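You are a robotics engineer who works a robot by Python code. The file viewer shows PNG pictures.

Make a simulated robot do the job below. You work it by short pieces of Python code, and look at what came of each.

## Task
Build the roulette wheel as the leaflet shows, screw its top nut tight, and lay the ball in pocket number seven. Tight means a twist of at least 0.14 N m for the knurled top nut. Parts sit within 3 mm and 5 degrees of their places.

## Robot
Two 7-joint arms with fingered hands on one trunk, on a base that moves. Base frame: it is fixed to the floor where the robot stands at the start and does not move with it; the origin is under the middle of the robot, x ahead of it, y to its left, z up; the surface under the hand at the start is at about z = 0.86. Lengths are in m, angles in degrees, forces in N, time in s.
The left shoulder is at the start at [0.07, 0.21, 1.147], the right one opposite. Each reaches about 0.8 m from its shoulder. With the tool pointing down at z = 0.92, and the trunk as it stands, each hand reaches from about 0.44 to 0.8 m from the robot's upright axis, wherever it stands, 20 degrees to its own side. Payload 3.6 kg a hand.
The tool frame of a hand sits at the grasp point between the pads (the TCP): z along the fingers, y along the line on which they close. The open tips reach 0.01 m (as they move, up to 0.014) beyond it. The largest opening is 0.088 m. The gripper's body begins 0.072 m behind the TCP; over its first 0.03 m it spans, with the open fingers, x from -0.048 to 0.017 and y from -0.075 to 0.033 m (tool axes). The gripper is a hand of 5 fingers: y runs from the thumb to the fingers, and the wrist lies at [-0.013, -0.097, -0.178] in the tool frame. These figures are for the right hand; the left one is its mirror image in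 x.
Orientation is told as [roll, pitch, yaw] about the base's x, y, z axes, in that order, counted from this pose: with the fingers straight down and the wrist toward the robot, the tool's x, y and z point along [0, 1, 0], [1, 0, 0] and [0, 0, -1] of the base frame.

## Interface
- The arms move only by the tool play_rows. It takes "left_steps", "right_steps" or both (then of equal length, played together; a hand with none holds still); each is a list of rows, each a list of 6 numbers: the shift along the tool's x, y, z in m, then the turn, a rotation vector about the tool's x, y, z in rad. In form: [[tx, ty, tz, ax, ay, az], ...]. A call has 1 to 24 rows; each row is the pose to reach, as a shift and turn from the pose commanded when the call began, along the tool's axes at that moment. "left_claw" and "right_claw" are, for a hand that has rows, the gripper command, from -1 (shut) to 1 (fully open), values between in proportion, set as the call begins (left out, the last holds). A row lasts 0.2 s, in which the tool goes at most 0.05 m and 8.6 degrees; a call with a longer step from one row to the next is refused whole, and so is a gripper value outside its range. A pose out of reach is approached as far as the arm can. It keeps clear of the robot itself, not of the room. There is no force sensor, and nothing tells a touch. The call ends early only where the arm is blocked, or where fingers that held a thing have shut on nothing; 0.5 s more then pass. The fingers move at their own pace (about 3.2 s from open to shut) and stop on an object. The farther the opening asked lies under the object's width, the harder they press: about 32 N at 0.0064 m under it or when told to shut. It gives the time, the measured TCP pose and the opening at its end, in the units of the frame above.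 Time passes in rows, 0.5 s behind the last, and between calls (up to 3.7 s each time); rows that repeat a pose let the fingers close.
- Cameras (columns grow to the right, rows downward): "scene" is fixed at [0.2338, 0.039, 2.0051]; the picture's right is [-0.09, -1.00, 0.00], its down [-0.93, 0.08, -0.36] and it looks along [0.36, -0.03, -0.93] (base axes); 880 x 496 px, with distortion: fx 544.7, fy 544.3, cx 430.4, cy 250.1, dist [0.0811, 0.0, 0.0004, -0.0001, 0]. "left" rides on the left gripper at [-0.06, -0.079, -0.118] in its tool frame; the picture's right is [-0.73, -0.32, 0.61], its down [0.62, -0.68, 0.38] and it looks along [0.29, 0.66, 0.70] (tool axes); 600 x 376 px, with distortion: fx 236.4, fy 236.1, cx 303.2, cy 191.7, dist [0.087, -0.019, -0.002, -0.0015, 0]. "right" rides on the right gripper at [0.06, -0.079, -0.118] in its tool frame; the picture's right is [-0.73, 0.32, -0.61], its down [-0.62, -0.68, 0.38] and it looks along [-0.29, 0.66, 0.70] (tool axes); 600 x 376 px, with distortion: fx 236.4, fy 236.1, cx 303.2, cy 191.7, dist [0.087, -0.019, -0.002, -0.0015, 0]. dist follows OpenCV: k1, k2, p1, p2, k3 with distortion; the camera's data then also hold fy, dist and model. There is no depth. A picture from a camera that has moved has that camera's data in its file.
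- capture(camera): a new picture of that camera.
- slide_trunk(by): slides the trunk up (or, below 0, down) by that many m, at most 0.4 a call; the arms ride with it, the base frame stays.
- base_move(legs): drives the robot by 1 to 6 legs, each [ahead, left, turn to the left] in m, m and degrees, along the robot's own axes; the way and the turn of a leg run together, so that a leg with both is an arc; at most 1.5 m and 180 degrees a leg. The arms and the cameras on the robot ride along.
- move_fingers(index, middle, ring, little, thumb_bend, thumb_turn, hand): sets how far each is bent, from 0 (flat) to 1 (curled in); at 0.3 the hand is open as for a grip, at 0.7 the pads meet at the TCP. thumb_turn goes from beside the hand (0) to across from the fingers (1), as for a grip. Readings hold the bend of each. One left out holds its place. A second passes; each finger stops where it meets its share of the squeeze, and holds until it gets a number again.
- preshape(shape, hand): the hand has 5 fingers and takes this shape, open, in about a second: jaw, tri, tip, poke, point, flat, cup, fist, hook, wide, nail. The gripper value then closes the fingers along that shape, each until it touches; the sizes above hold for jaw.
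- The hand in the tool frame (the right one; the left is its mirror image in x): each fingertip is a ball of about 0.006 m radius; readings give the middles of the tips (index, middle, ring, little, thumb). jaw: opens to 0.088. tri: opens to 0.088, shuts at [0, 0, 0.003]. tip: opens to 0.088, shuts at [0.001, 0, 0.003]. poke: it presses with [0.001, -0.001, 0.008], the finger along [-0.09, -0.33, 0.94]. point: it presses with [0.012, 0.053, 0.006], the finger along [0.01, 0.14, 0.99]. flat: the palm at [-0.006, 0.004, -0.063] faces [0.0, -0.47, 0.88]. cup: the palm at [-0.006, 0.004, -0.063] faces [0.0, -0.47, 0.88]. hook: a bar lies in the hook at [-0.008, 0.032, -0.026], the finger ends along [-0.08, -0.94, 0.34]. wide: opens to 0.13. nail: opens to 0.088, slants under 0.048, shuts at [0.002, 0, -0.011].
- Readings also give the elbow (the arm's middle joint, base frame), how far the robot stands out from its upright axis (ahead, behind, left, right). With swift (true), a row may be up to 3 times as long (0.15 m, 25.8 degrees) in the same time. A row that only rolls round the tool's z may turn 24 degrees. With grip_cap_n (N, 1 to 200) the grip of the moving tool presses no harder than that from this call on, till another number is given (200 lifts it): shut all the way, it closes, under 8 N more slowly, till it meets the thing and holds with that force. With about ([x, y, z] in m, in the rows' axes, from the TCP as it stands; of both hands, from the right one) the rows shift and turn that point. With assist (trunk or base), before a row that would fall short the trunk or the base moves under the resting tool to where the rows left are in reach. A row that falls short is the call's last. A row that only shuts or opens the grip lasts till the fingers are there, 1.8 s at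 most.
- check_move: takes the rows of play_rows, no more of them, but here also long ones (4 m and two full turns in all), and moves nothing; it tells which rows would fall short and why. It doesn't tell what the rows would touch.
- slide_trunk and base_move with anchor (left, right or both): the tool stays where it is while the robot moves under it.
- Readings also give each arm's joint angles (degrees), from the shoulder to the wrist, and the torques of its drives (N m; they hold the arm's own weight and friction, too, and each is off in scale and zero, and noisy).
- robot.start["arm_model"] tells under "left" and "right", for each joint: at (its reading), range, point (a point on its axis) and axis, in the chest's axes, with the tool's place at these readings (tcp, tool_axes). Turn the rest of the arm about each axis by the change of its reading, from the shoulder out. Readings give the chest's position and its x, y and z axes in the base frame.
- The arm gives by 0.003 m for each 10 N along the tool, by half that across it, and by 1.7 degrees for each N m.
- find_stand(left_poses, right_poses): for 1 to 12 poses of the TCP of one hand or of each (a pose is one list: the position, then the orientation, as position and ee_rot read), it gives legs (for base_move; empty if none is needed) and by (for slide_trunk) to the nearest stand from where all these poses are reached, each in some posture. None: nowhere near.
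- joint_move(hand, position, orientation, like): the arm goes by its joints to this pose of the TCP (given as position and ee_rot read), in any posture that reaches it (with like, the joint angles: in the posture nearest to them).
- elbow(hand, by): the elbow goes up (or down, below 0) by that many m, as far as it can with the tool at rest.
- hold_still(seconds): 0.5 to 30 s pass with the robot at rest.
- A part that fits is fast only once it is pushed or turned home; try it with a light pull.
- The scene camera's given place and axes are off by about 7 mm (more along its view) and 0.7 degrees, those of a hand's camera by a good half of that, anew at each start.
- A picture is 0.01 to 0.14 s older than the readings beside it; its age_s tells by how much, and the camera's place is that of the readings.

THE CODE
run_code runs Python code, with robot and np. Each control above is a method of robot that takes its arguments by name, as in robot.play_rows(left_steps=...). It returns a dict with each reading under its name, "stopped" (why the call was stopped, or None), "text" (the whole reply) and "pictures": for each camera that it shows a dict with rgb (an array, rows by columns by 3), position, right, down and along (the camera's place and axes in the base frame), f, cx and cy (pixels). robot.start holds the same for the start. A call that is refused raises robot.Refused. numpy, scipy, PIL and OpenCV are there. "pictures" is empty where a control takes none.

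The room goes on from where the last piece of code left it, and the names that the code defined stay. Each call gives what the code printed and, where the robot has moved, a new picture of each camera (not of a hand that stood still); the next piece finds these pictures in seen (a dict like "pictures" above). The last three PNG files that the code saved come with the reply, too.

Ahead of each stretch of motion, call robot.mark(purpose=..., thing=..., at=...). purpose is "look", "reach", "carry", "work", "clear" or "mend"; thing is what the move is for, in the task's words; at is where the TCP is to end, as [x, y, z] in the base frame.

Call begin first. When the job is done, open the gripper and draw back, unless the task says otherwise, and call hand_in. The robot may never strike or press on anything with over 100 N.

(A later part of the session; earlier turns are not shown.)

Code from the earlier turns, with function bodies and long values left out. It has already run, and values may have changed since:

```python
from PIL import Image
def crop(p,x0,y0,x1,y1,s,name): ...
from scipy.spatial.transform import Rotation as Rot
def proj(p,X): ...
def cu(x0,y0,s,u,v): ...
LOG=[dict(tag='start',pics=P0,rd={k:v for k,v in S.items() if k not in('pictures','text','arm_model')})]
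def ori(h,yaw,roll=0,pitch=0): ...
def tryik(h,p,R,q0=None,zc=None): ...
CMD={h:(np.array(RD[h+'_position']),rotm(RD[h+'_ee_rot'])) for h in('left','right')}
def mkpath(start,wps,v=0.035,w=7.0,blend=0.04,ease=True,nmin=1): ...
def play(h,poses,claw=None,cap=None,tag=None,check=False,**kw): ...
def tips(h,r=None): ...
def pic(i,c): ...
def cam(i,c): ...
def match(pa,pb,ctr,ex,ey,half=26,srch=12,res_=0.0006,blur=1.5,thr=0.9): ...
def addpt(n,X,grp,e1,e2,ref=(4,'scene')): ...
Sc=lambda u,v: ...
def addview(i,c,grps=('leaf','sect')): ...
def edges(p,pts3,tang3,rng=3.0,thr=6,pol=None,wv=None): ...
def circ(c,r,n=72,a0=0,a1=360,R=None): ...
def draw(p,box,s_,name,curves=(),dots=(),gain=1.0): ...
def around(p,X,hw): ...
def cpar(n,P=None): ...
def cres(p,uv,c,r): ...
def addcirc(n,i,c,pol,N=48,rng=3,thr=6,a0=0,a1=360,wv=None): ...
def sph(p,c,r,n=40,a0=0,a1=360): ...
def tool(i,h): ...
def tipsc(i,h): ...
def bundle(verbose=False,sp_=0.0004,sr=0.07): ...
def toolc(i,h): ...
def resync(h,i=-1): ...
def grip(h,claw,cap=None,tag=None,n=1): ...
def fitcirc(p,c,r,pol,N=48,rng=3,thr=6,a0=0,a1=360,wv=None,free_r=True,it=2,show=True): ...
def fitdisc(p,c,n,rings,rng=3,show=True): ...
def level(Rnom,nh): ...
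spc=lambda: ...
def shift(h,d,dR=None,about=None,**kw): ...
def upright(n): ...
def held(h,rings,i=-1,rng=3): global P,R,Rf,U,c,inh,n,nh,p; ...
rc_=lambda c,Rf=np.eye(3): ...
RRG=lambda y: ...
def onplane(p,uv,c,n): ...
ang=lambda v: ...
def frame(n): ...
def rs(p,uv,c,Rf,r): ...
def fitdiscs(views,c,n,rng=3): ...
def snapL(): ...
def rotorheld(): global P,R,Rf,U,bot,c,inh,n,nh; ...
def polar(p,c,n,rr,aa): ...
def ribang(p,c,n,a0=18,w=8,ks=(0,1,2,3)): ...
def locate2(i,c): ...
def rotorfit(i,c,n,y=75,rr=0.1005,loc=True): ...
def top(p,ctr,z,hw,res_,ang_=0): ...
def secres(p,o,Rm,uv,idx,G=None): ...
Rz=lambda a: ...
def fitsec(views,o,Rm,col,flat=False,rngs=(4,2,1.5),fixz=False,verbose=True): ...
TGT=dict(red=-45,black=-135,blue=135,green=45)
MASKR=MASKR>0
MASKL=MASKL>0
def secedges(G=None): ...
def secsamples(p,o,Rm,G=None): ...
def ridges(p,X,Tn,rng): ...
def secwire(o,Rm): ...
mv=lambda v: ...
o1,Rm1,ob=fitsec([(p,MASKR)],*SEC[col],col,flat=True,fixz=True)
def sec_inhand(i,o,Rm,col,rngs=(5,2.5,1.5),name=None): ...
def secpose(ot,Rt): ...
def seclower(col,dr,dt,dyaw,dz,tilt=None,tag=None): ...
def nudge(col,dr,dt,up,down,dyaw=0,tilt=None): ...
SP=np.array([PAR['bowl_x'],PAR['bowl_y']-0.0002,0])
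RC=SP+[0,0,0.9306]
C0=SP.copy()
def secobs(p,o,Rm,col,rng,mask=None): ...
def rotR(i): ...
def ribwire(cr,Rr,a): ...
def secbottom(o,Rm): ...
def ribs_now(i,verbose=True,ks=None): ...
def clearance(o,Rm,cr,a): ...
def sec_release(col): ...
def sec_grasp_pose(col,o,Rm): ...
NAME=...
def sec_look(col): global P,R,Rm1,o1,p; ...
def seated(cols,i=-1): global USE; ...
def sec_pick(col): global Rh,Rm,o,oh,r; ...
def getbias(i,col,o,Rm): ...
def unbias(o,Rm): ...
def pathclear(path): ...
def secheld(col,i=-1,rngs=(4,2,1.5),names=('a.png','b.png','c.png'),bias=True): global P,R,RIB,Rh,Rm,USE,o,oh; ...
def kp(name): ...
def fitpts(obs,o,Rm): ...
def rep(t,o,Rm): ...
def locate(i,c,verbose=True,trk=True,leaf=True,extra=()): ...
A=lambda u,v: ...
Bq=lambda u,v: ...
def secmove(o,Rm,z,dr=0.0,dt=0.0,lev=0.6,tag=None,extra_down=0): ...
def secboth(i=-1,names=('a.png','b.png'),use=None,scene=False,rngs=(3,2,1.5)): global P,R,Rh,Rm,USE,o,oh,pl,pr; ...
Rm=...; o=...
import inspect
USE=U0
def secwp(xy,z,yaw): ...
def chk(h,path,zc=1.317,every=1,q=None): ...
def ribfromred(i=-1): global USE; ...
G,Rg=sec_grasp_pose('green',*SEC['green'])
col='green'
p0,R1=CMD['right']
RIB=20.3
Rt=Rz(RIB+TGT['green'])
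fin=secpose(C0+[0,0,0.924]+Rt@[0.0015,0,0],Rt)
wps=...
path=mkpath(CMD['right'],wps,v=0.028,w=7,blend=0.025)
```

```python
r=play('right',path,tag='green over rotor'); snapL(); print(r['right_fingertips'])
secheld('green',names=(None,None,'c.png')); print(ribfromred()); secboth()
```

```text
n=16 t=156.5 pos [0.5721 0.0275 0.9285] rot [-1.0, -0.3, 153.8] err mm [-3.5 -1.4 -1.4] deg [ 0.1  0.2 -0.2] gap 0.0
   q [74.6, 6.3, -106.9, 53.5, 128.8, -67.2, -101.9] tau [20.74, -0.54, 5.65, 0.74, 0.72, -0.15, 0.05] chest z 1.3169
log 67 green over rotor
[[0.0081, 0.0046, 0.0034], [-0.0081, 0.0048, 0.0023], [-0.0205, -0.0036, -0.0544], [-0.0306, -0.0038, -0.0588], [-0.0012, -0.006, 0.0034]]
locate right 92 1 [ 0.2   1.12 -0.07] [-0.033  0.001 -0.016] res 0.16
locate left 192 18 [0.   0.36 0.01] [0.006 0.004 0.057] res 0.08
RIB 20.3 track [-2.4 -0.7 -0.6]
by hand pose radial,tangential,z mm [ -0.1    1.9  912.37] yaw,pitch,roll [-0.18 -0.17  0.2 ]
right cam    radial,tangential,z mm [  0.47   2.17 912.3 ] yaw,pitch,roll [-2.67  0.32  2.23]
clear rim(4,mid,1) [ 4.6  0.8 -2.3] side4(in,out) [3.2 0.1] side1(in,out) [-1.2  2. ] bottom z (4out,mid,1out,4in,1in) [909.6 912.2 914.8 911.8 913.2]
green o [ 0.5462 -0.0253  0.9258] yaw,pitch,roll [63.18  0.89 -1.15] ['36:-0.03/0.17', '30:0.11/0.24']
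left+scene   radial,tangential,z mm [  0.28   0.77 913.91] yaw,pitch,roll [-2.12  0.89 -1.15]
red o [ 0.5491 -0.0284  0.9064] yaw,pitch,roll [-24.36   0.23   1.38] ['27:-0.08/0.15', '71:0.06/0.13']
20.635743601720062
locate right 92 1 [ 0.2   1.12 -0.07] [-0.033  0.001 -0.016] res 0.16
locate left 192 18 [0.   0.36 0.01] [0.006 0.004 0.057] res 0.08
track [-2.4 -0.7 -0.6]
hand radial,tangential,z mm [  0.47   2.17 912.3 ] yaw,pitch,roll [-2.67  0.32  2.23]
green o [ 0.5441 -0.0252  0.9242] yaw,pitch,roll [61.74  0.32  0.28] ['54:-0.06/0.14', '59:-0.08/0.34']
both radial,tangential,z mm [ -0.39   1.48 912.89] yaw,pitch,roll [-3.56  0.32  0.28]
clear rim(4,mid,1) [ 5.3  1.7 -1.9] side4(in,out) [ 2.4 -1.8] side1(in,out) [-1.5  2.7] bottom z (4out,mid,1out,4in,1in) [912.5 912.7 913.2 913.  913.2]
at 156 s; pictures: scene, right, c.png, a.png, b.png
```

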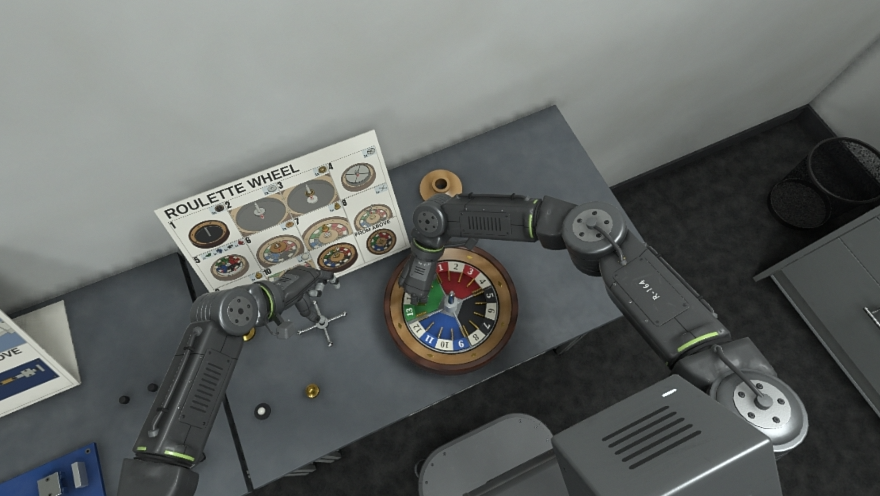

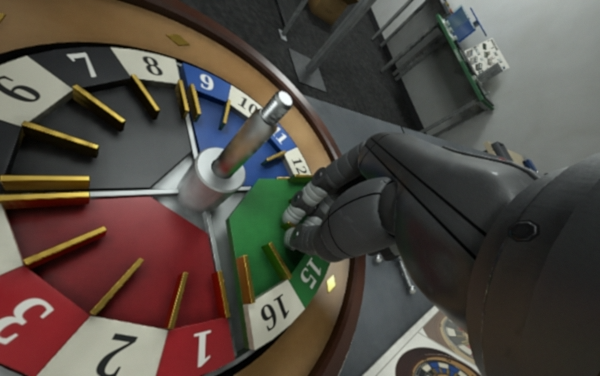

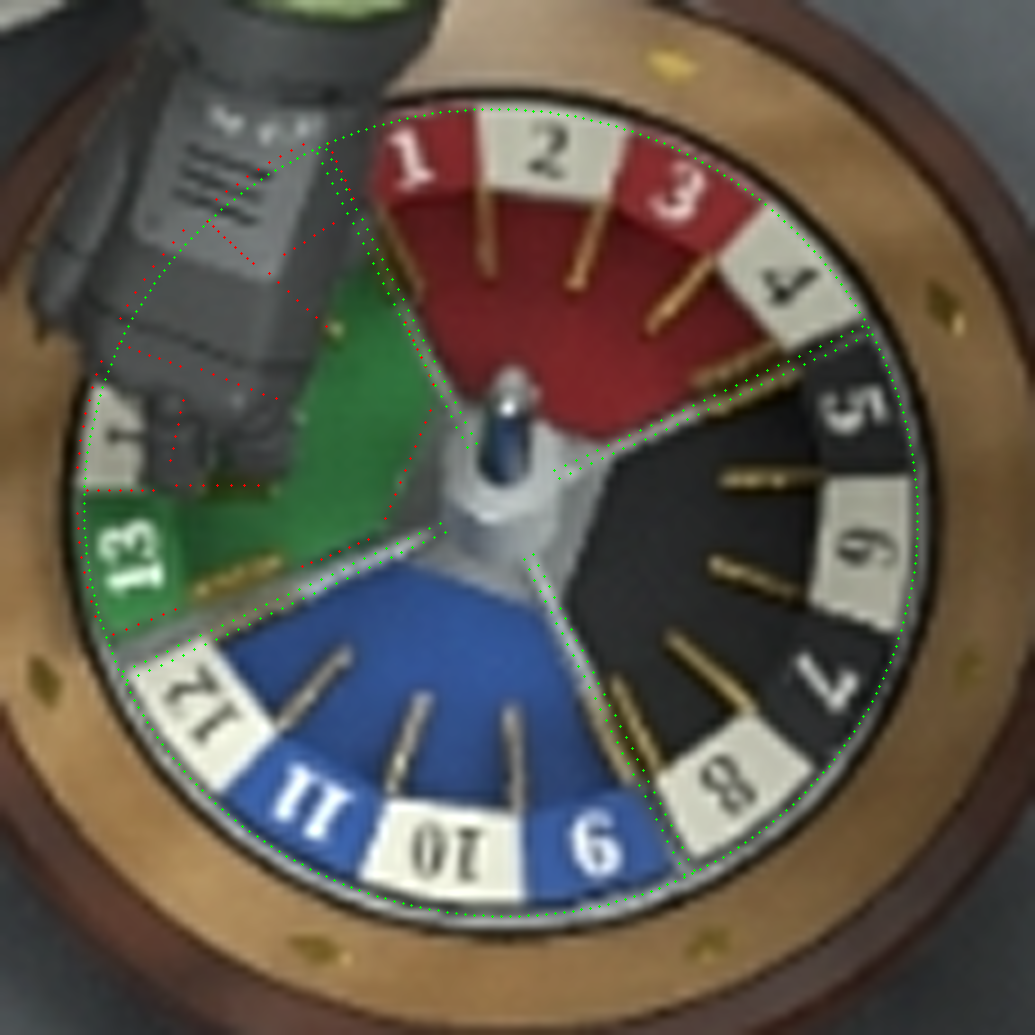

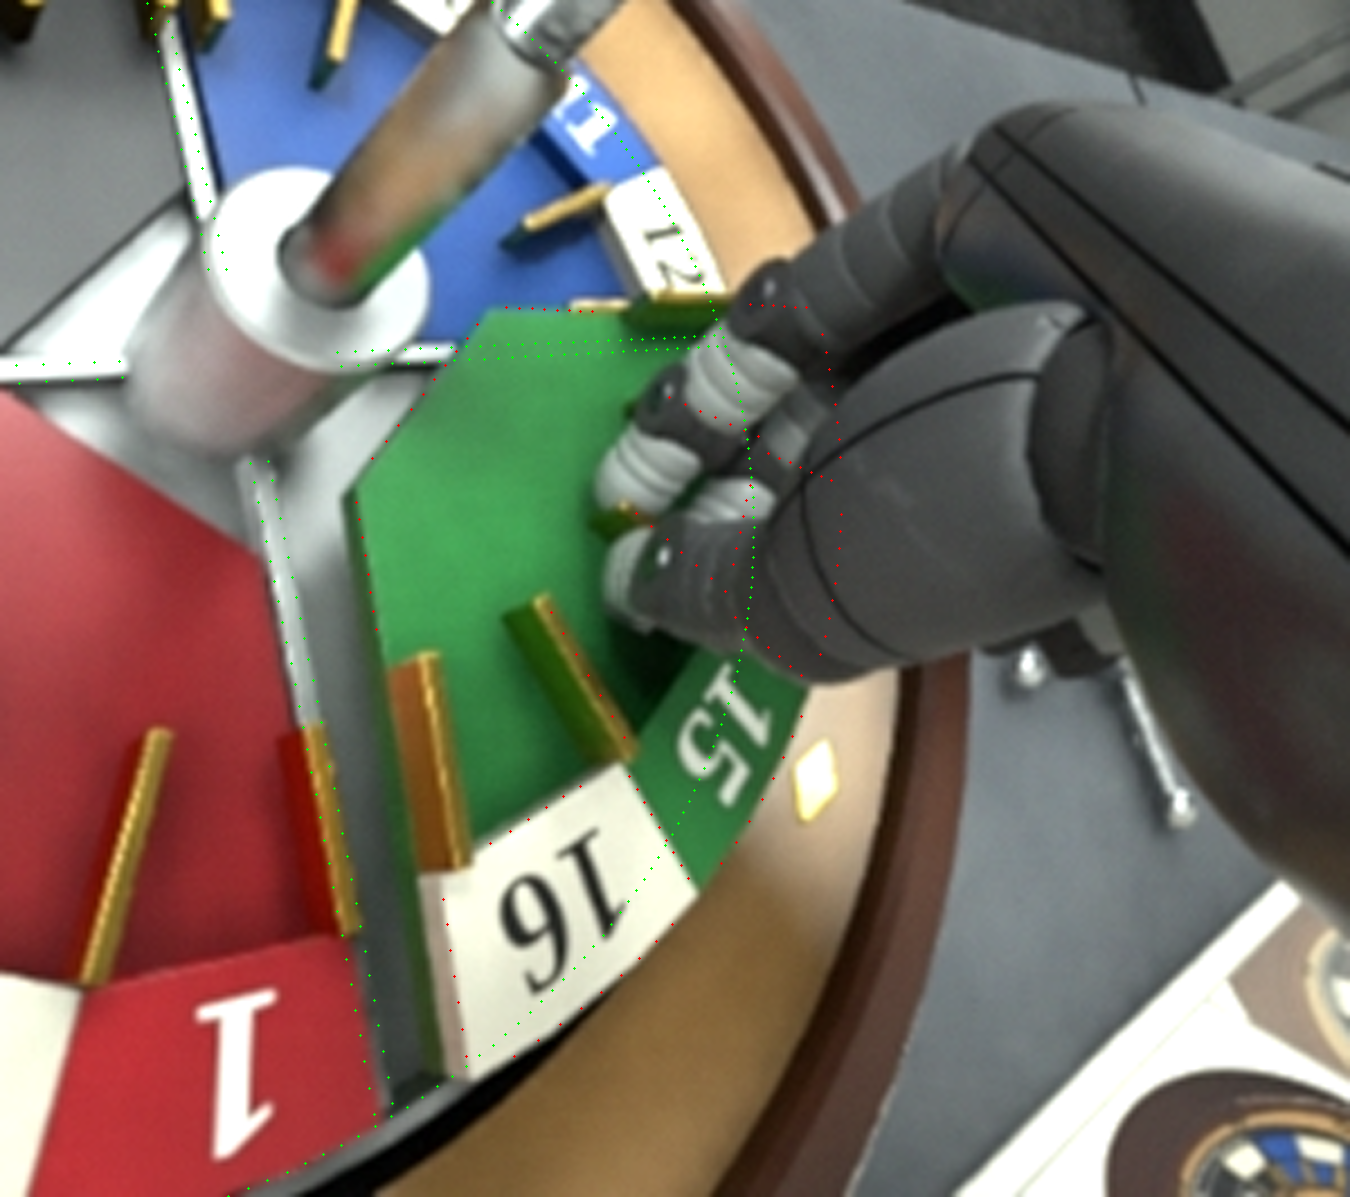

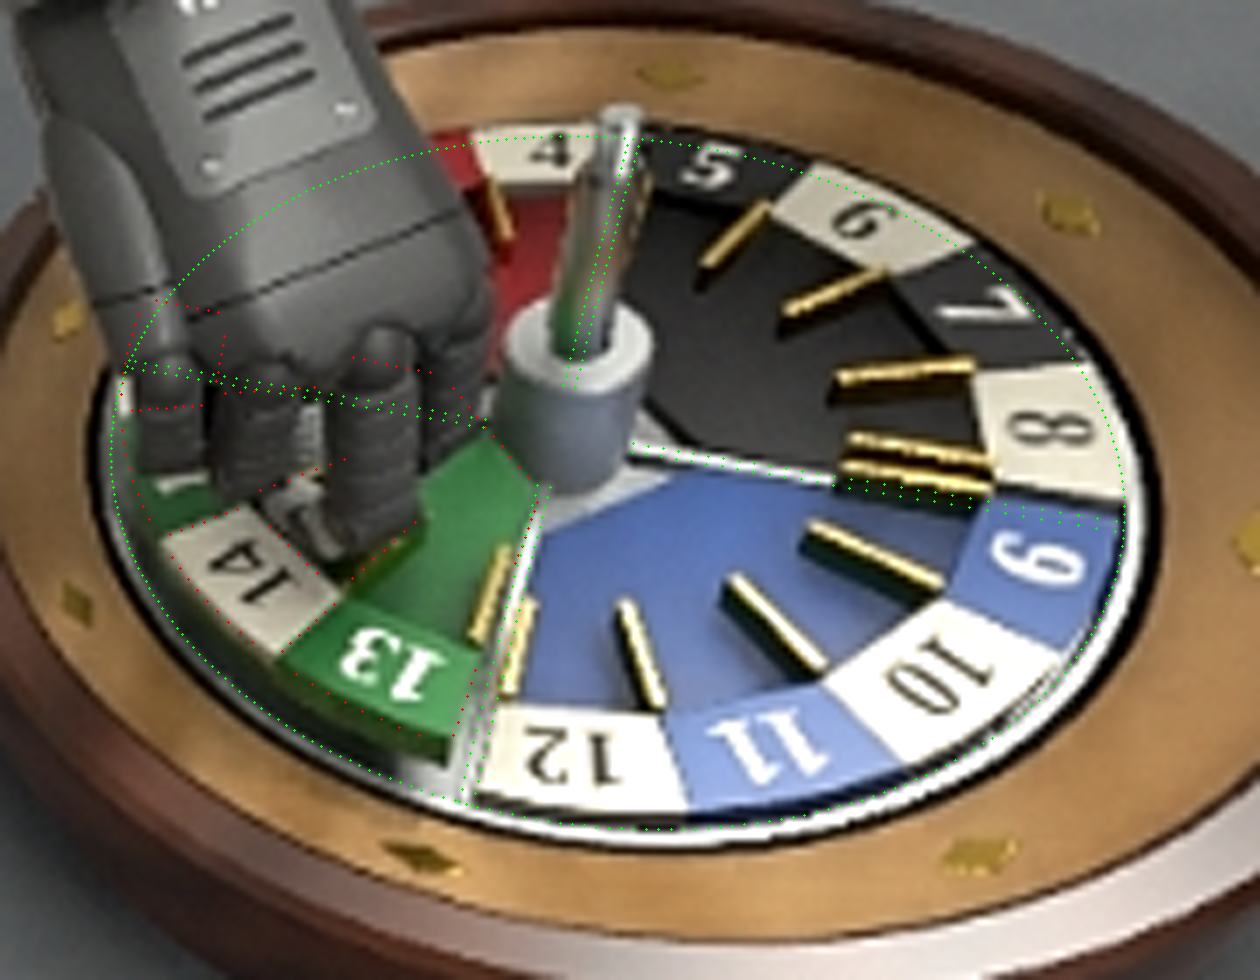

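```python
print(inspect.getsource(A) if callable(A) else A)
Sq=lambda u,v:cu(395,250,9,u,v)
pr,pl,ps=cam(-1,'right'),cam(-1,'left'),cam(-1,'scene')
U0=USE; USE='wbcf'
for k in ('red','blue','black'):
    fitsec([(pr,MASKR)],C0+[0,0,0.906],Rz(RIB+TGT[k]),k,rngs=(3,2,1.5),flat=True,fixz=True)
    fitsec([(pl,MASKL)],C0+[0,0,0.906],Rz(RIB+TGT[k]),k,rngs=(2,1.5),flat=True,fixz=True)
    fitsec([ps],C0+[0,0,0.906],Rz(RIB+TGT[k]),k,rngs=(2,1.5),flat=True,fixz=True)
USE=U0
dR_={'c0':A(490,311),'c4':A(355,492),'o4':A(468,1077),'o3':A(698,886),'i3':A(621,762),'i4':A(441,875),'fi3':A(540,595),'fo3':A(633,754),'fi4':A(428,653),'fo4':A(462,865)}
dL_={'o0':Bq(447,738),'o1':Bq(277,657),'o2':Bq(163,540),'i1':Bq(343,600),'i2':Bq(245,506),'c0':Bq(535,487),'c4':Bq(490,424),'fi0':Bq(508,543),'fo0':Bq(478,640)}
dS_={'o0':Sq(112,637),'o1':Sq(80,491),'fi0':Sq(284,562),'fo0':Sq(191,596)}
for obs in ([(pr,dR_)],[(pl,dL_),(ps,dS_)],[(pr,dR_),(pl,dL_),(ps,dS_)]):
    o2,Rm2=fitpts(obs,o,Rm); rep('pts',o2,Rm2); clearance(o2,Rm2,RC,RIB)
```

```text
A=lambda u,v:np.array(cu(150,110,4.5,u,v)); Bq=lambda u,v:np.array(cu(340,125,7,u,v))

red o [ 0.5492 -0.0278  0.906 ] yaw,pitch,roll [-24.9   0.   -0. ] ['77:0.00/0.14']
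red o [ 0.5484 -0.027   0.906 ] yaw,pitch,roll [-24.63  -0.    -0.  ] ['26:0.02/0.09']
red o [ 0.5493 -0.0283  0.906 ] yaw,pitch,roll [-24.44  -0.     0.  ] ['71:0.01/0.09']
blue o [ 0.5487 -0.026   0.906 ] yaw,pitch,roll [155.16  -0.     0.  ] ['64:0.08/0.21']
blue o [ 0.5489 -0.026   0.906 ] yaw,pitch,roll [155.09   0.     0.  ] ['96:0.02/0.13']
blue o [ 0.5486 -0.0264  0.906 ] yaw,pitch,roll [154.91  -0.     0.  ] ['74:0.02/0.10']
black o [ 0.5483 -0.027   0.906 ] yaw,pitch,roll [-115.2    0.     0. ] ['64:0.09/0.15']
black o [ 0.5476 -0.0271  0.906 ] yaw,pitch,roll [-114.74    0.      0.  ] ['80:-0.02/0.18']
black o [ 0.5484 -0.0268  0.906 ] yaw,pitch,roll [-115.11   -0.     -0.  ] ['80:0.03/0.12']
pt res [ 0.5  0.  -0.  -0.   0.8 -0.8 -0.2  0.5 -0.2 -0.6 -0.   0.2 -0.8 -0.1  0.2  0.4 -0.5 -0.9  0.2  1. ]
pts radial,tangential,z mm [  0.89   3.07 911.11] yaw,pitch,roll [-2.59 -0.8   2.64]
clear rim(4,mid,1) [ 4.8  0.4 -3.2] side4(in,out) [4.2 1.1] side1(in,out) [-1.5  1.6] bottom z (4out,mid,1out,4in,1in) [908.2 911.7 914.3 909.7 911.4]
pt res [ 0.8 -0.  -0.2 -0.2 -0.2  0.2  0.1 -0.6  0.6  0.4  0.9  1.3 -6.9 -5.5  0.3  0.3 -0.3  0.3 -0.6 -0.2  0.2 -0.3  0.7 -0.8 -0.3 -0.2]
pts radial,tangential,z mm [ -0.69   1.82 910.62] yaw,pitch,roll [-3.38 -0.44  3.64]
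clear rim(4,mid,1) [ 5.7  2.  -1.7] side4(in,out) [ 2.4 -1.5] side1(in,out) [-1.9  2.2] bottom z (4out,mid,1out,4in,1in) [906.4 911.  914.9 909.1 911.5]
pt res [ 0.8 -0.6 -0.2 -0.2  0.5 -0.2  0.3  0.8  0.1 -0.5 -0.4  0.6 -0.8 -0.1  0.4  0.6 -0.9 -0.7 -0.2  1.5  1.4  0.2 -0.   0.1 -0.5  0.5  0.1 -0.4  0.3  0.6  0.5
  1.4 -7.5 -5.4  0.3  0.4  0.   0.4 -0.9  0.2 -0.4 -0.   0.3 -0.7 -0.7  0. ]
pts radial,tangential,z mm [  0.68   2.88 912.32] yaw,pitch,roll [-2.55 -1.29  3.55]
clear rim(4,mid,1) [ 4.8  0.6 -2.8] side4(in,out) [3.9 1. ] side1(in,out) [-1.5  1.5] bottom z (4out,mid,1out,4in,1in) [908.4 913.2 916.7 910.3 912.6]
at 156 s; pictures: none, as the robot has not moved
```

```python
RIB=20.1
def mksec(dr,dt,z,yaw,pitch,roll,rib=20.3):
    Rt=Rz(rib+TGT[col]); Rm=Rt@Rot.from_euler('ZYX',[yaw,pitch,roll],degrees=True).as_matrix()
    return C0+Rt@[0.06+dr/1000,dt/1000,z/1000]-Rm@[0.06,0,-0.011],Rm
o,Rm=mksec(0.4,2.3,912.2,-2.8,-0.2,2.0); rep('est',o,Rm)
P,R=toolc(-1,'right'); oh,Rh=R.T@(o-P),R.T@Rm
r=secmove(o,Rm,0.9045,dr=0.0003,dt=0.0,lev=0.7); print(r['right_fingertips'])
oh0,Rh0=oh.copy(),Rh.copy()
secheld('green',names=('a.png','b.png','c.png'))
```

```text
est radial,tangential,z mm [  0.39   2.51 912.2 ] yaw,pitch,roll [-2.6 -0.2  2. ]
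move mm [ 1.9 -0.9 -7.7] turn [-0.7 -1.2  2.6]
n=5 t=157.9 pos [0.5762 0.0277 0.9219] rot [-0.9, 0.9, 156.6] err mm [-1.3 -0.3 -0.3] deg [ 0.2  0.3 -0. ] gap 0.0
   q [73.9, 4.3, -107.1, 50.3, 127.6, -69.2, -104.6] tau [20.09, -1.3, 5.41, 0.12, 0.75, -0.21, 0.07] chest z 1.3169
log 68 green moved
[[0.0081, 0.0046, 0.0034], [-0.0081, 0.0048, 0.0023], [-0.0205, -0.0036, -0.0544], [-0.0306, -0.0038, -0.0588], [-0.0012, -0.006, 0.0034]]
locate right 95 0 [-0.49  0.41 -0.53] [ 0.003 -0.032  0.014] res 0.20
locate left 190 19 [0.05 0.33 0.02] [0.013 0.007 0.065] res 0.09
RIB 20.1 track [-2.8  0.2 -0.5]
by hand pose radial,tangential,z mm [  0.91   0.85 904.64] yaw,pitch,roll [0.23 0.12 0.73]
right cam    radial,tangential,z mm [  1.03   0.73 904.89] yaw,pitch,roll [-0.14  0.9   0.54]
clear rim(4,mid,1) [ 1.2  0.3 -0. ] side4(in,out) [1.9 1.8] side1(in,out) [0.8 1. ] bottom z (4out,mid,1out,4in,1in) [904.1 904.3 905.4 905.3 905.7]
green o [ 0.5493 -0.0261  0.9186] yaw,pitch,roll [65.61  0.4  -0.24] ['39:-0.01/0.11', '37:0.10/0.45']
left+scene   radial,tangential,z mm [  0.99   0.52 907.18] yaw,pitch,roll [ 0.51  0.4  -0.24]
at 158 s; pictures: scene, right, a.png, b.png, c.png
```

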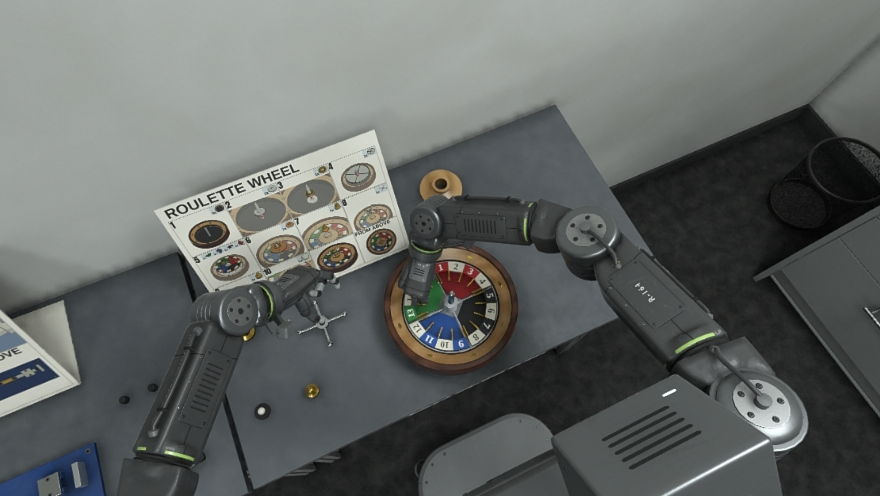

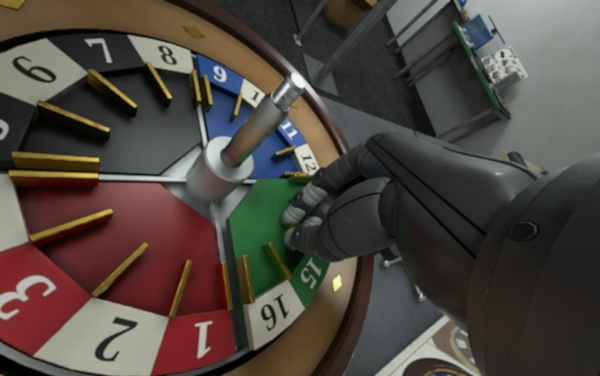

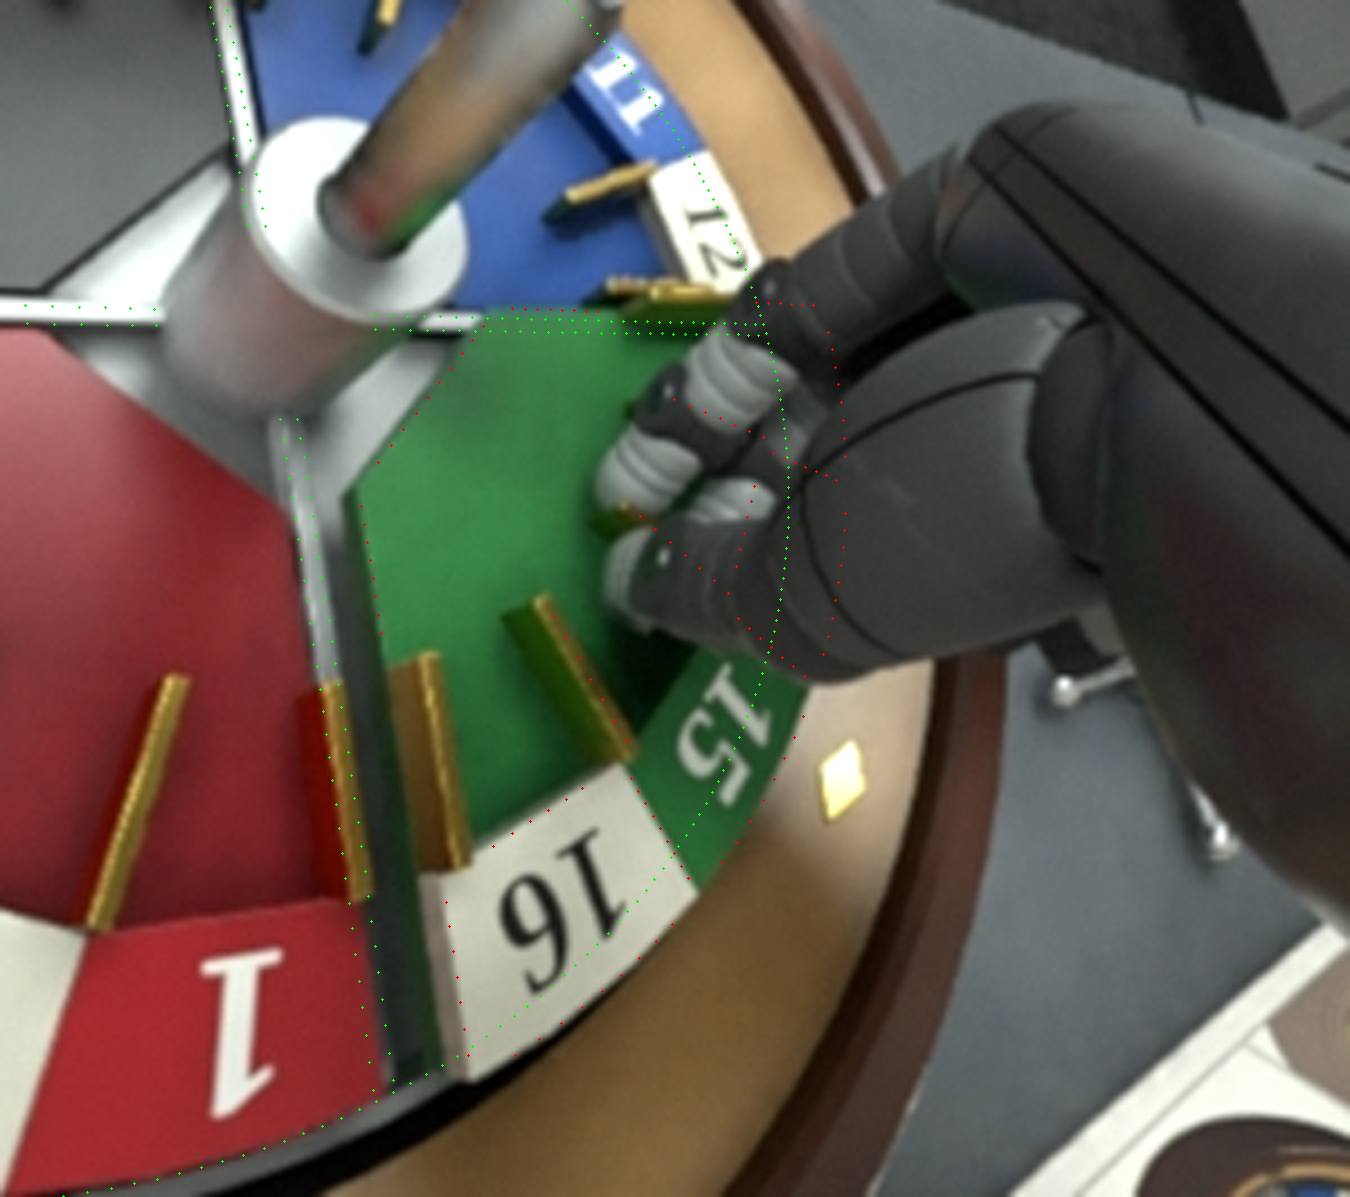

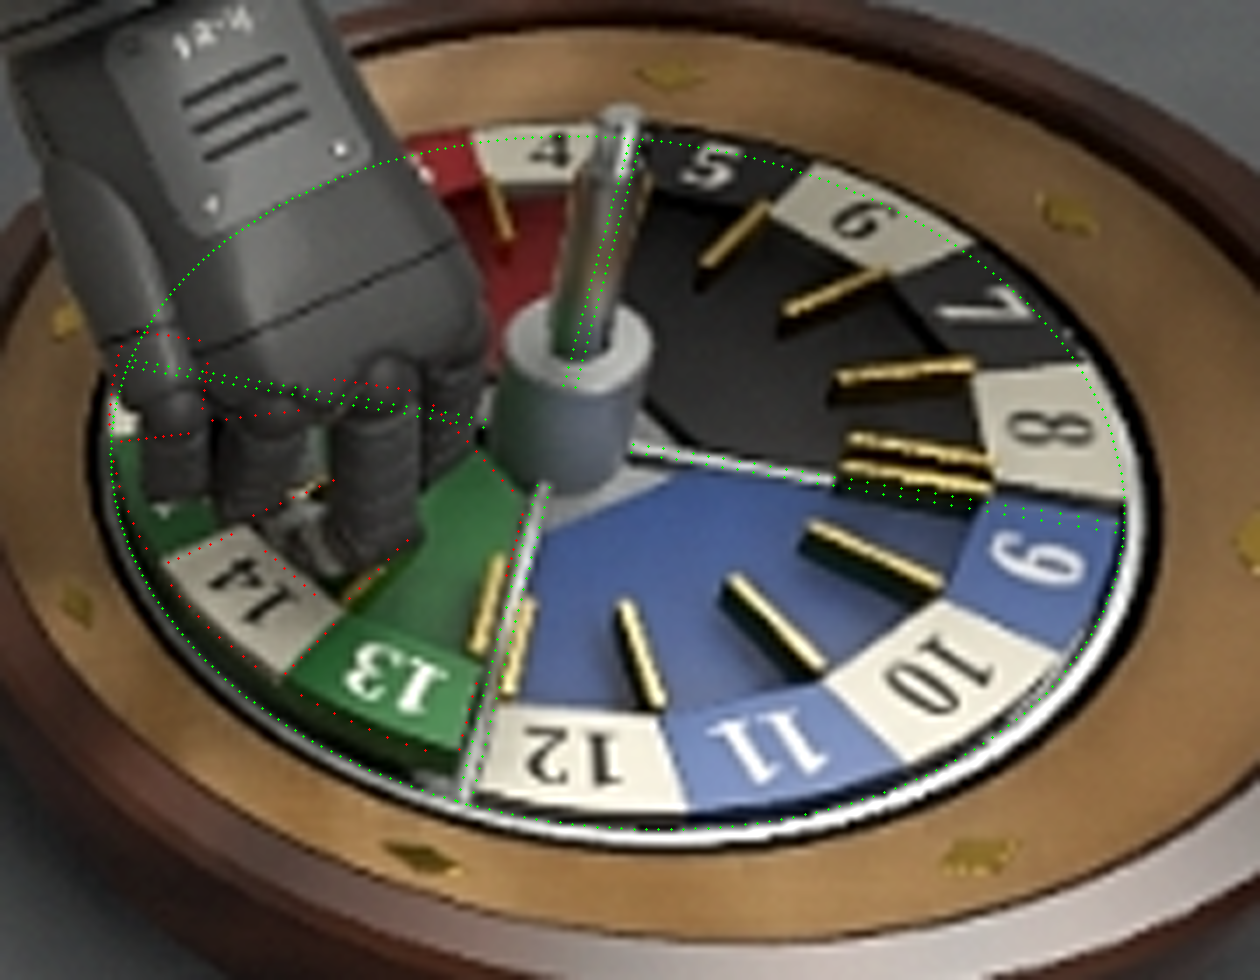

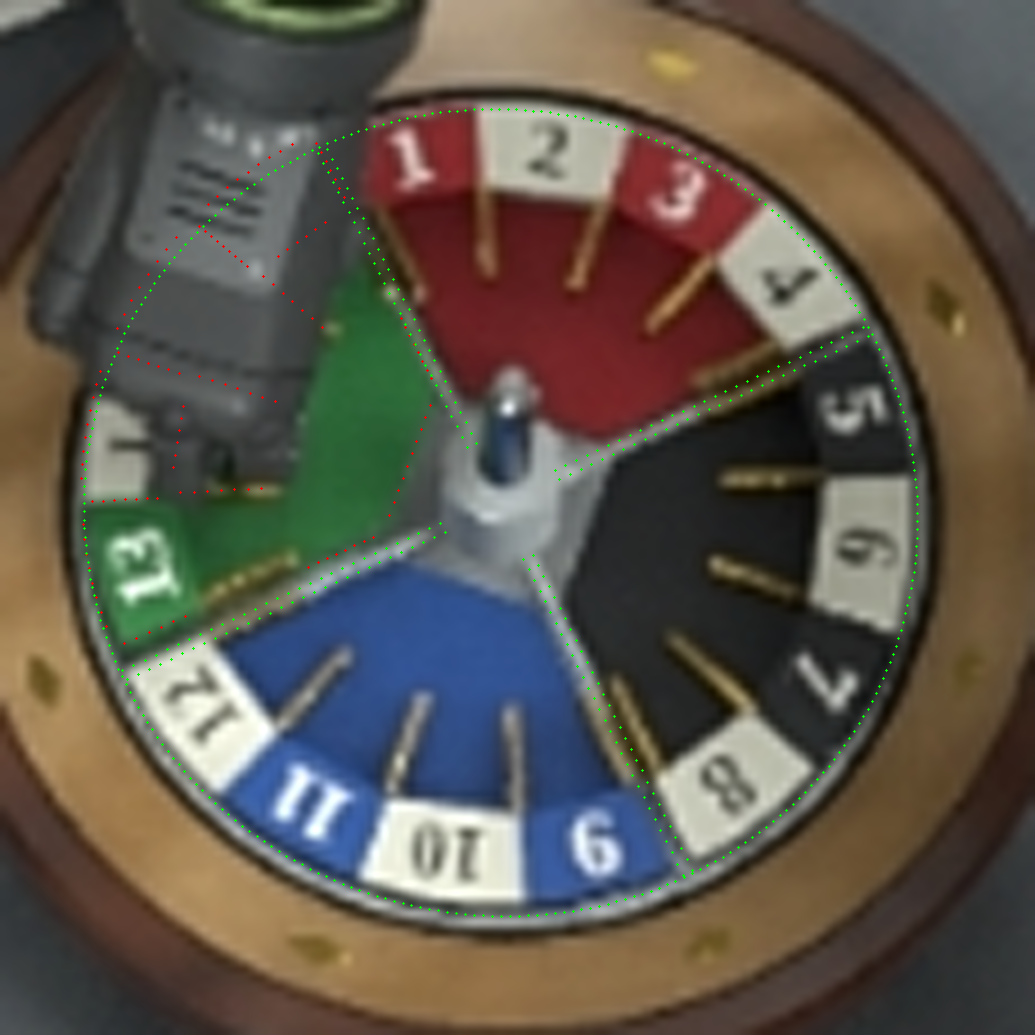

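```python
r=seclower('green',-0.0006,-0.0006,0,-0.0103)
secheld('green',names=('a.png','b.png',None))
```

```text
n=5 t=159.2 pos [0.5751 0.0254 0.9111] rot [-0.9, 0.9, 156.6] err mm [-2.6 -1.8 -0.8] deg [ 0.2  0.3 -0. ] gap 0.0
   q [72.4, 3.5, -106.8, 47.7, 127.2, -69.5, -106.1] tau [19.15, -0.96, 4.4, -0.19, 0.22, -0.21, 0.02] chest z 1.317
log 69 green lowered
[[0.0081, 0.0046, 0.0034], [-0.0081, 0.0048, 0.0023], [-0.0205, -0.0036, -0.0544], [-0.0306, -0.0038, -0.0588], [-0.0012, -0.006, 0.0034]]
locate right 109 0 [-2.    0.07  1.77] [-0.052 -0.111 -0.007] res 0.21
locate left 187 18 [-0.06  0.4   0.02] [0.01  0.011 0.064] res 0.10
RIB 20.1 track [-1.9 -0.2 -0.7]
by hand pose radial,tangential,z mm [  0.43  -0.91 894.39] yaw,pitch,roll [-0.22  0.87  0.47]
right cam    radial,tangential,z mm [  0.52  -0.73 894.37] yaw,pitch,roll [-1.3   0.81 -0.18]
clear rim(4,mid,1) [1.4 0.8 0.5] side4(in,out) [ 0.8 -0.7] side1(in,out) [1.2 2.8] bottom z (4out,mid,1out,4in,1in) [894.5 893.9 894.  895.  894.9]
green o [ 0.5482 -0.0273  0.9077] yaw,pitch,roll [62.62  2.42 -4.15] ['31:0.09/0.12', '39:0.24/0.30']
left+scene   radial,tangential,z mm [ -1.06  -2.81 894.25] yaw,pitch,roll [-2.48  2.42 -4.15]
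at 159 s; pictures: scene, right, a.png, b.png
```

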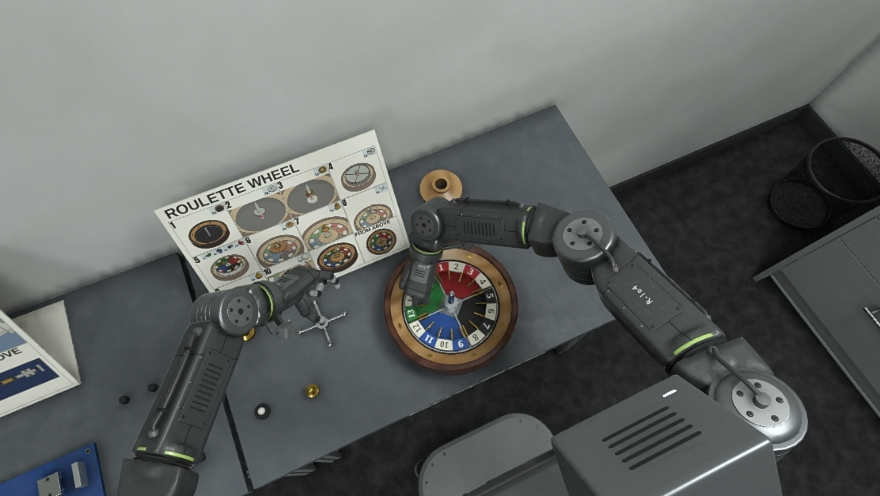

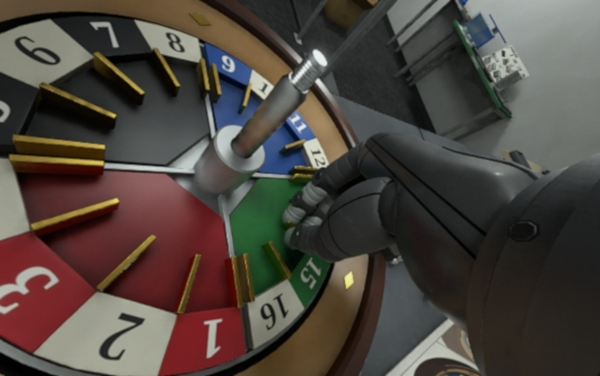

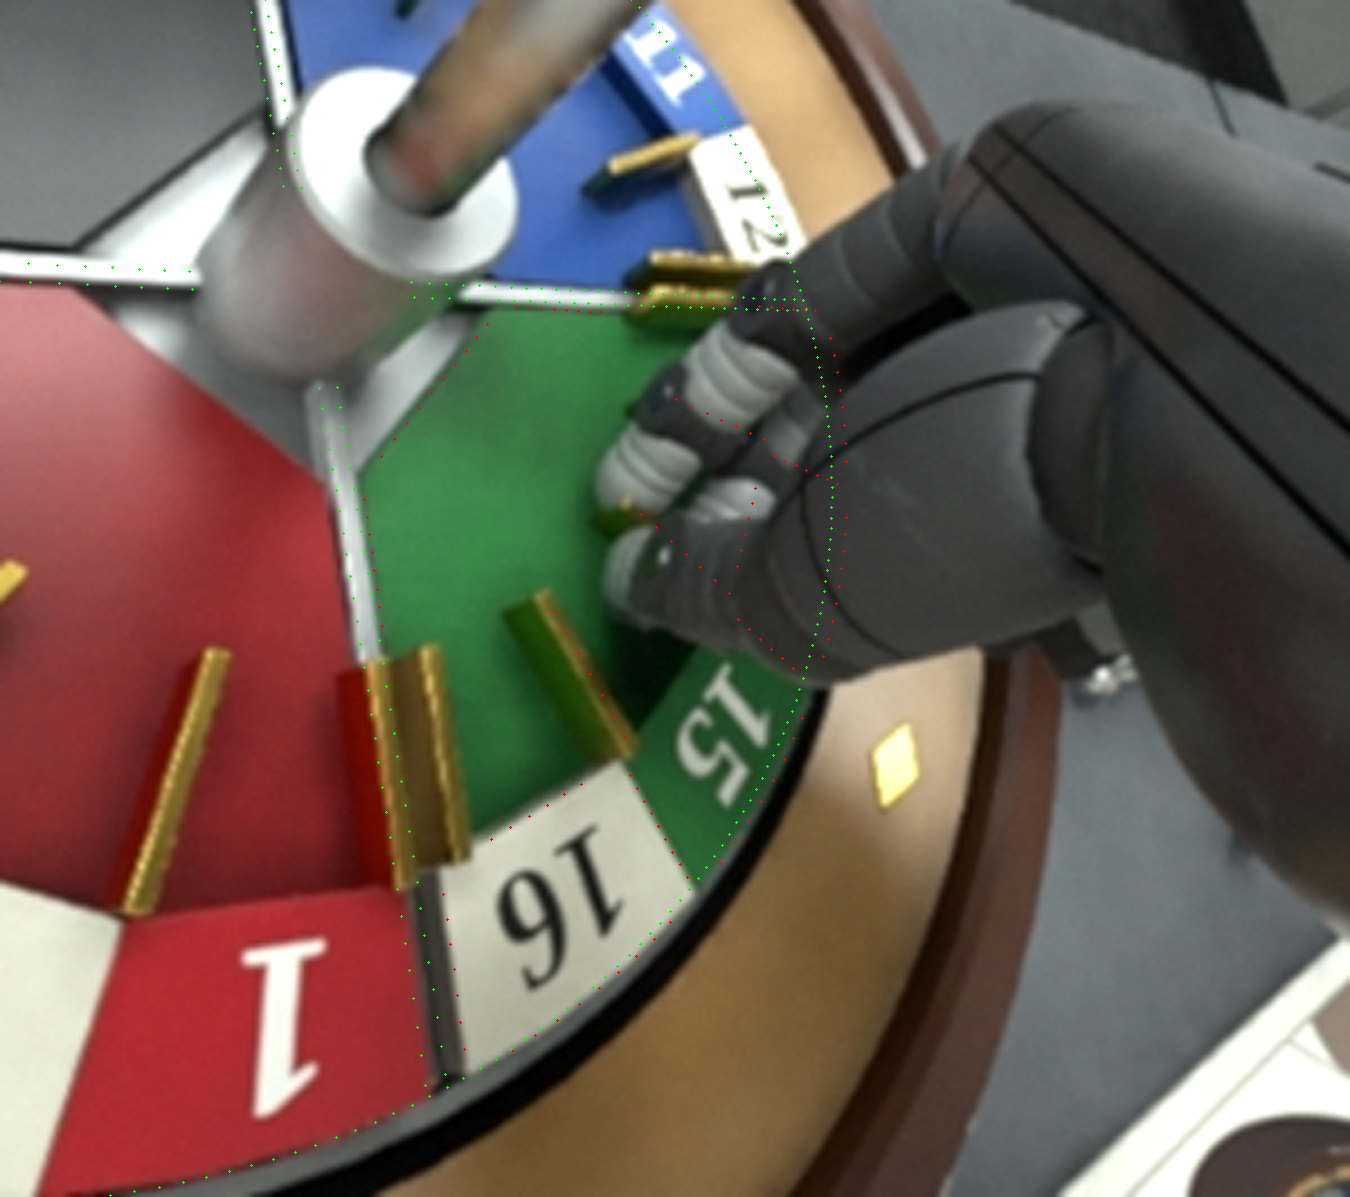

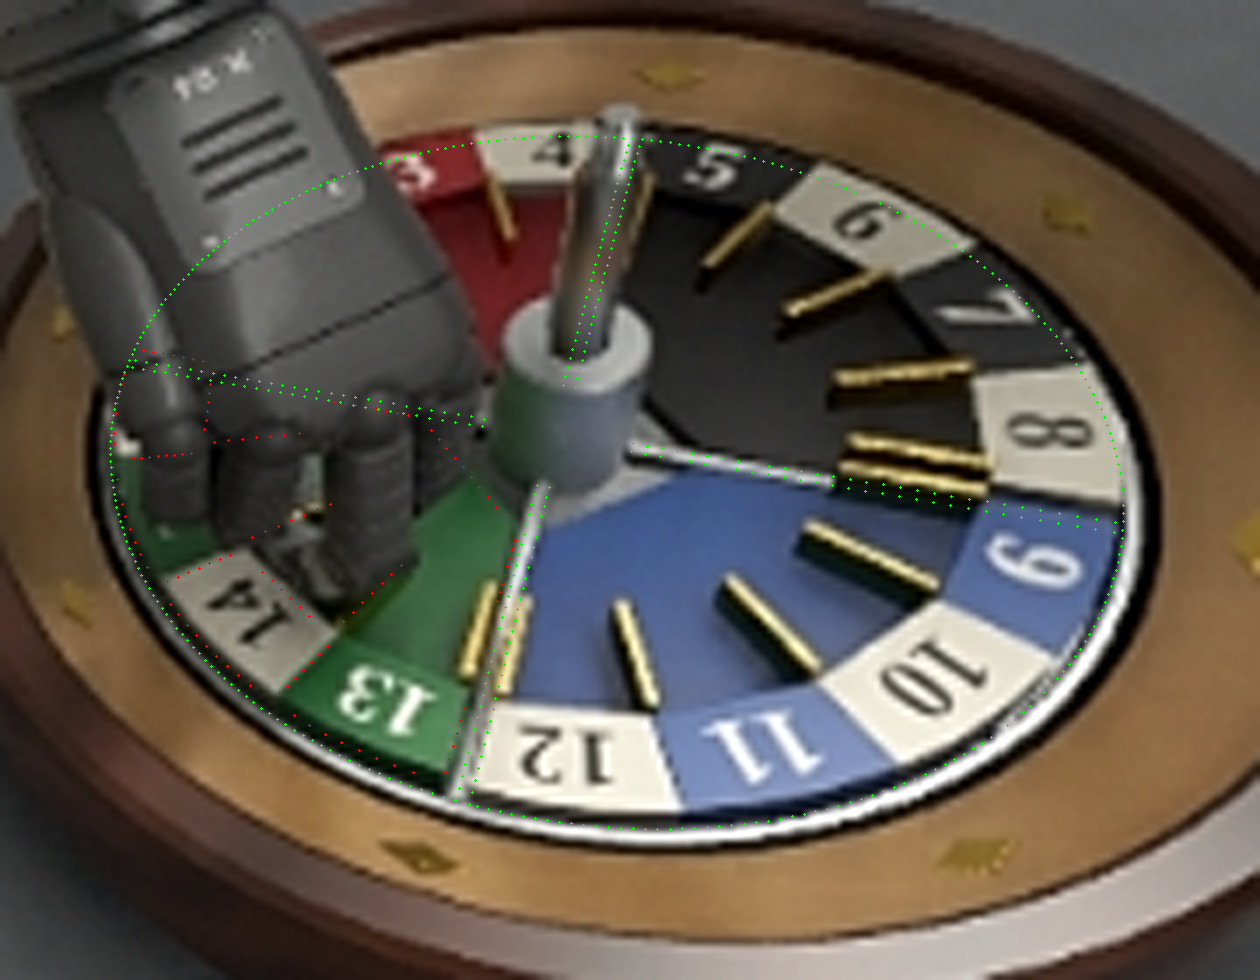

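```python
CN=np.array([0.8456,-0.0369,0])
def conewire(c,Rf=np.eye(3)):
    return [circ(c+Rf@[0,0,dz],r,60,0,360,Rf)[0] for r,dz in((0.021,0),(0.0143,0),(0.051,-0.027),(0.021,-0.010))]
ims=[]
for i in range(len(LOG)):
    for c in ('left','right'):
        if c in LOG[i]['pics']:
            p=cam(i,c); X=CN+[0,0,0.88]; d=(X-p['position']); 
            if d@p['along']>0:
                u=proj(p,X)
                if 20<u[0]<580 and 20<u[1]<356: ims.append((round(float(np.linalg.norm(d)),3),i,c,np.round(u).tolist(),round(float(np.degrees(np.arcsin(-d[2]/np.linalg.norm(d)))))))
print(sorted(ims)[:25])
for zc in (1.218,1.25):
  for yaw in (-20,0,20,40,60):
    print(zc,yaw,tryik('right',CN+[0,0,0.888],ori('right',yaw,25),np.array([60,20,-100,60,30,-50,70.]),zc),tryik('right',SP+[0,0,0.928],ori('right',yaw,25),np.array([60,20,-100,110,30,-50,70.]),zc),tryik('right',SP+[0,0,1.03],ori('right',yaw,25),np.array([60,20,-100,110,30,-50,70.]),zc))
for i in (29,30,32,36): print(LOG[i]['tag'],{k:v for k,v in LOG[i]['rd'].items() if k in('right_position','right_ee_rot','right_shape','right_finger_gap','right_joint angles','right_fingertips')})
```

```text
[(0.366, 28, 'right', [104.0, 207.0], 51), (0.371, 46, 'right', [427.0, 249.0], 25), (0.371, 47, 'right', [426.0, 253.0], 24), (0.371, 48, 'right', [427.0, 253.0], 24), (0.372, 45, 'right', [429.0, 244.0], 24), (0.373, 44, 'right', [429.0, 244.0], 24), (0.374, 43, 'right', [426.0, 248.0], 26), (0.391, 26, 'left', [164.0, 117.0], 21), (0.396, 18, 'left', [164.0, 118.0], 19), (0.396, 19, 'left', [164.0, 118.0], 19), (0.399, 65, 'right', [475.0, 249.0], 17), (0.404, 64, 'right', [455.0, 246.0], 20), (0.404, 66, 'right', [463.0, 252.0], 19), (0.416, 17, 'left', [189.0, 149.0], 26), (0.427, 34, 'right', [496.0, 353.0], 37), (0.433, 25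, 'left', [204.0, 166.0], 32), (0.438, 16, 'left', [206.0, 169.0], 31), (0.438, 24, 'left', [205.0, 171.0], 33), (0.44, 14, 'left', [211.0, 171.0], 32), (0.44, 33, 'right', [478.0, 353.0], 39), (0.441, 15, 'left', [210.0, 171.0], 32), (0.445, 23, 'left', [211.0, 175.0], 35), (0.453, 13, 'left', [214.0, 178.0], 34), (0.467, 62, 'right', [478.0, 319.0], 18), (0.467, 63, 'right', [479.0, 320.0], 18)]
1.218 -20 ([67, 17, -80, 55, 31, -54, 101], 0.0) ([101, 11, -128, 122, 43, -81, 172], 0.0054) ([120, 13, -123, 128, 60, -78, 169], 0.0001)
1.218 0 ([68, 21, -82, 53, 50, -39, 73], 0.0) ([80, 31, -108, 126, 24, -80, 136], 0.0001) ([103, 30, -110, 132, 45, -77, 140], 0.0)
1.218 20 ([70, 18, -82, 39, 88, -33, 21], 0.0) ([59, 40, -84, 125, 26, -66, 98], 0.0) ([77, 41, -83, 131, 43, -73, 101], 0.0)
1.218 40 ([66, 16, -69, 33, 101, -47, -15], 0.0389) ([66, 44, -89, 119, 43, -47, 75], 0.0) ([79, 45, -84, 125, 58, -55, 74], 0.0)
1.218 60 ([68, 3, 1, 29, 41, -72, -44], 0.1227) ([79, 42, -101, 110, 74, -32, 39], 0.0) ([87, 45, -93, 116, 85, -43, 39], 0.0)
1.25 -20 ([64, 15, -80, 49, 29, -49, 101], 0.0) ([95, 11, -129, 118, 38, -81, 172], 0.007) ([113, 12, -124, 127, 54, -80, 171], 0.0001)
1.25 0 ([66, 18, -82, 47, 50, -35, 71], 0.0) ([65, 32, -99, 122, 16, -81, 127], 0.0001) ([98, 30, -112, 131, 39, -78, 141], 0.0)
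1.25 20 ([67, 14, -81, 29, 95, -31, 11], 0.0) ([54, 39, -85, 121, 21, -63, 98], 0.0) ([71, 41, -84, 130, 37, -71, 100], 0.0)
1.25 40 ([71, -1, -57, 6, 108, -51, -45], 0.1304) ([63, 43, -91, 116, 38, -44, 75], 0.0) ([75, 45, -86, 124, 53, -53, 74], 0.0)
1.25 60 ([48, 37, -63, 83, 97, -56, -10], 0.2441) ([76, 41, -104, 107, 72, -28, 39], 0.0) ([84, 44, -96, 115, 81, -39, 39], 0.0)
over rotor {'right_position': [0.8969, -0.2576, 0.9228], 'right_ee_rot': [25.4, -0.2, -10.0], 'right_finger_gap': 0.0446, 'right_shape': 'tri', 'right_fingertips': [[0.0065, 0.029, 0.0032], [-0.0073, 0.0288, 0.0028], [-0.0207, -0.0064, -0.0461], [-0.0309, -0.0068, -0.0522], [-0.0004, -0.0295, 0.0024]], 'right_joint angles': [70.6, 47.9, -82.8, 63.0, 64.0, -35.8, 63.4]}
rotor gripped {'right_position': [0.8969, -0.2568, 0.8901], 'right_ee_rot': [24.8, -0.3, -10.0], 'right_finger_gap': 0.0181, 'right_shape': 'tri', 'right_fingertips': [[0.0076, 0.0104, 0.0036], [-0.0075, 0.0152, 0.0031], [-0.0213, -0.0058, -0.0504], [-0.0294, -0.0073, -0.0567], [0.0012, -0.019, 0.0016]], 'right_joint angles': [67.7, 45.2, -82.7, 58.4, 63.6, -32.6, 62.2]}
rotor over spindle {'right_position': [0.5458, -0.0233, 1.041], 'right_ee_rot': [19.9, -0.9, 76.5], 'right_finger_gap': 0.017, 'right_shape': 'tri', 'right_fingertips': [[0.0085, 0.0103, 0.0035], [-0.0065, 0.0136, 0.0028], [-0.0205, -0.003, -0.0547], [-0.0311, -0.0055, -0.0583], [0.0012, -0.0173, 0.0021]], 'right_joint angles': [81.0, 41.5, -81.4, 111.4, 94.6, -53.6, 15.3]}
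rotor seated {'right_position': [0.5455, -0.0252, 0.9211], 'right_ee_rot': [23.4, -0.2, 78.7], 'right_finger_gap': 0.0172, 'right_shape': 'tri', 'right_fingertips': [[0.0072, 0.0114, 0.0029], [-0.0071, 0.0157, 0.0033], [-0.0205, -0.003, -0.0547], [-0.0311, -0.0055, -0.0583], [0.0002, -0.0163, 0.0021]], 'right_joint angles': [67.5, 39.3, -85.9, 102.1, 93.6, -45.4, 1.1]}
at 159 s; pictures: none, as the robot has not moved
```

```python
def tile(items,name,n=3):
    H=max(i.shape[0] for i in items);W_=max(i.shape[1] for i in items); rows=int(np.ceil(len(items)/n)); out=np.zeros((rows*H,n*W_,3),np.uint8)
    for k,i in enumerate(items): out[k//n*H:k//n*H+i.shape[0],k%n*W_:k%n*W_+i.shape[1]]=i
    Image.fromarray(out).save(name)
its=[]
for i,c in ((28,'right'),(26,'left'),(18,'left'),(57,'left'),(57,'scene'),(64,'scene')):
    p=cam(i,c); its.append(draw(p,around(p,CN+[0,0,0.875],45),5,None,conewire(CN+[0,0,0.8897]),gain=1.1))
tile(its,'a.png')
crop(pic(62,'right'),290,0,600,200,5,'b.png')
crop(pic(60,'right'),170,0,370,140,7,'c.png')
```

```text
at 159 s; pictures: a.png, b.png, c.png
```

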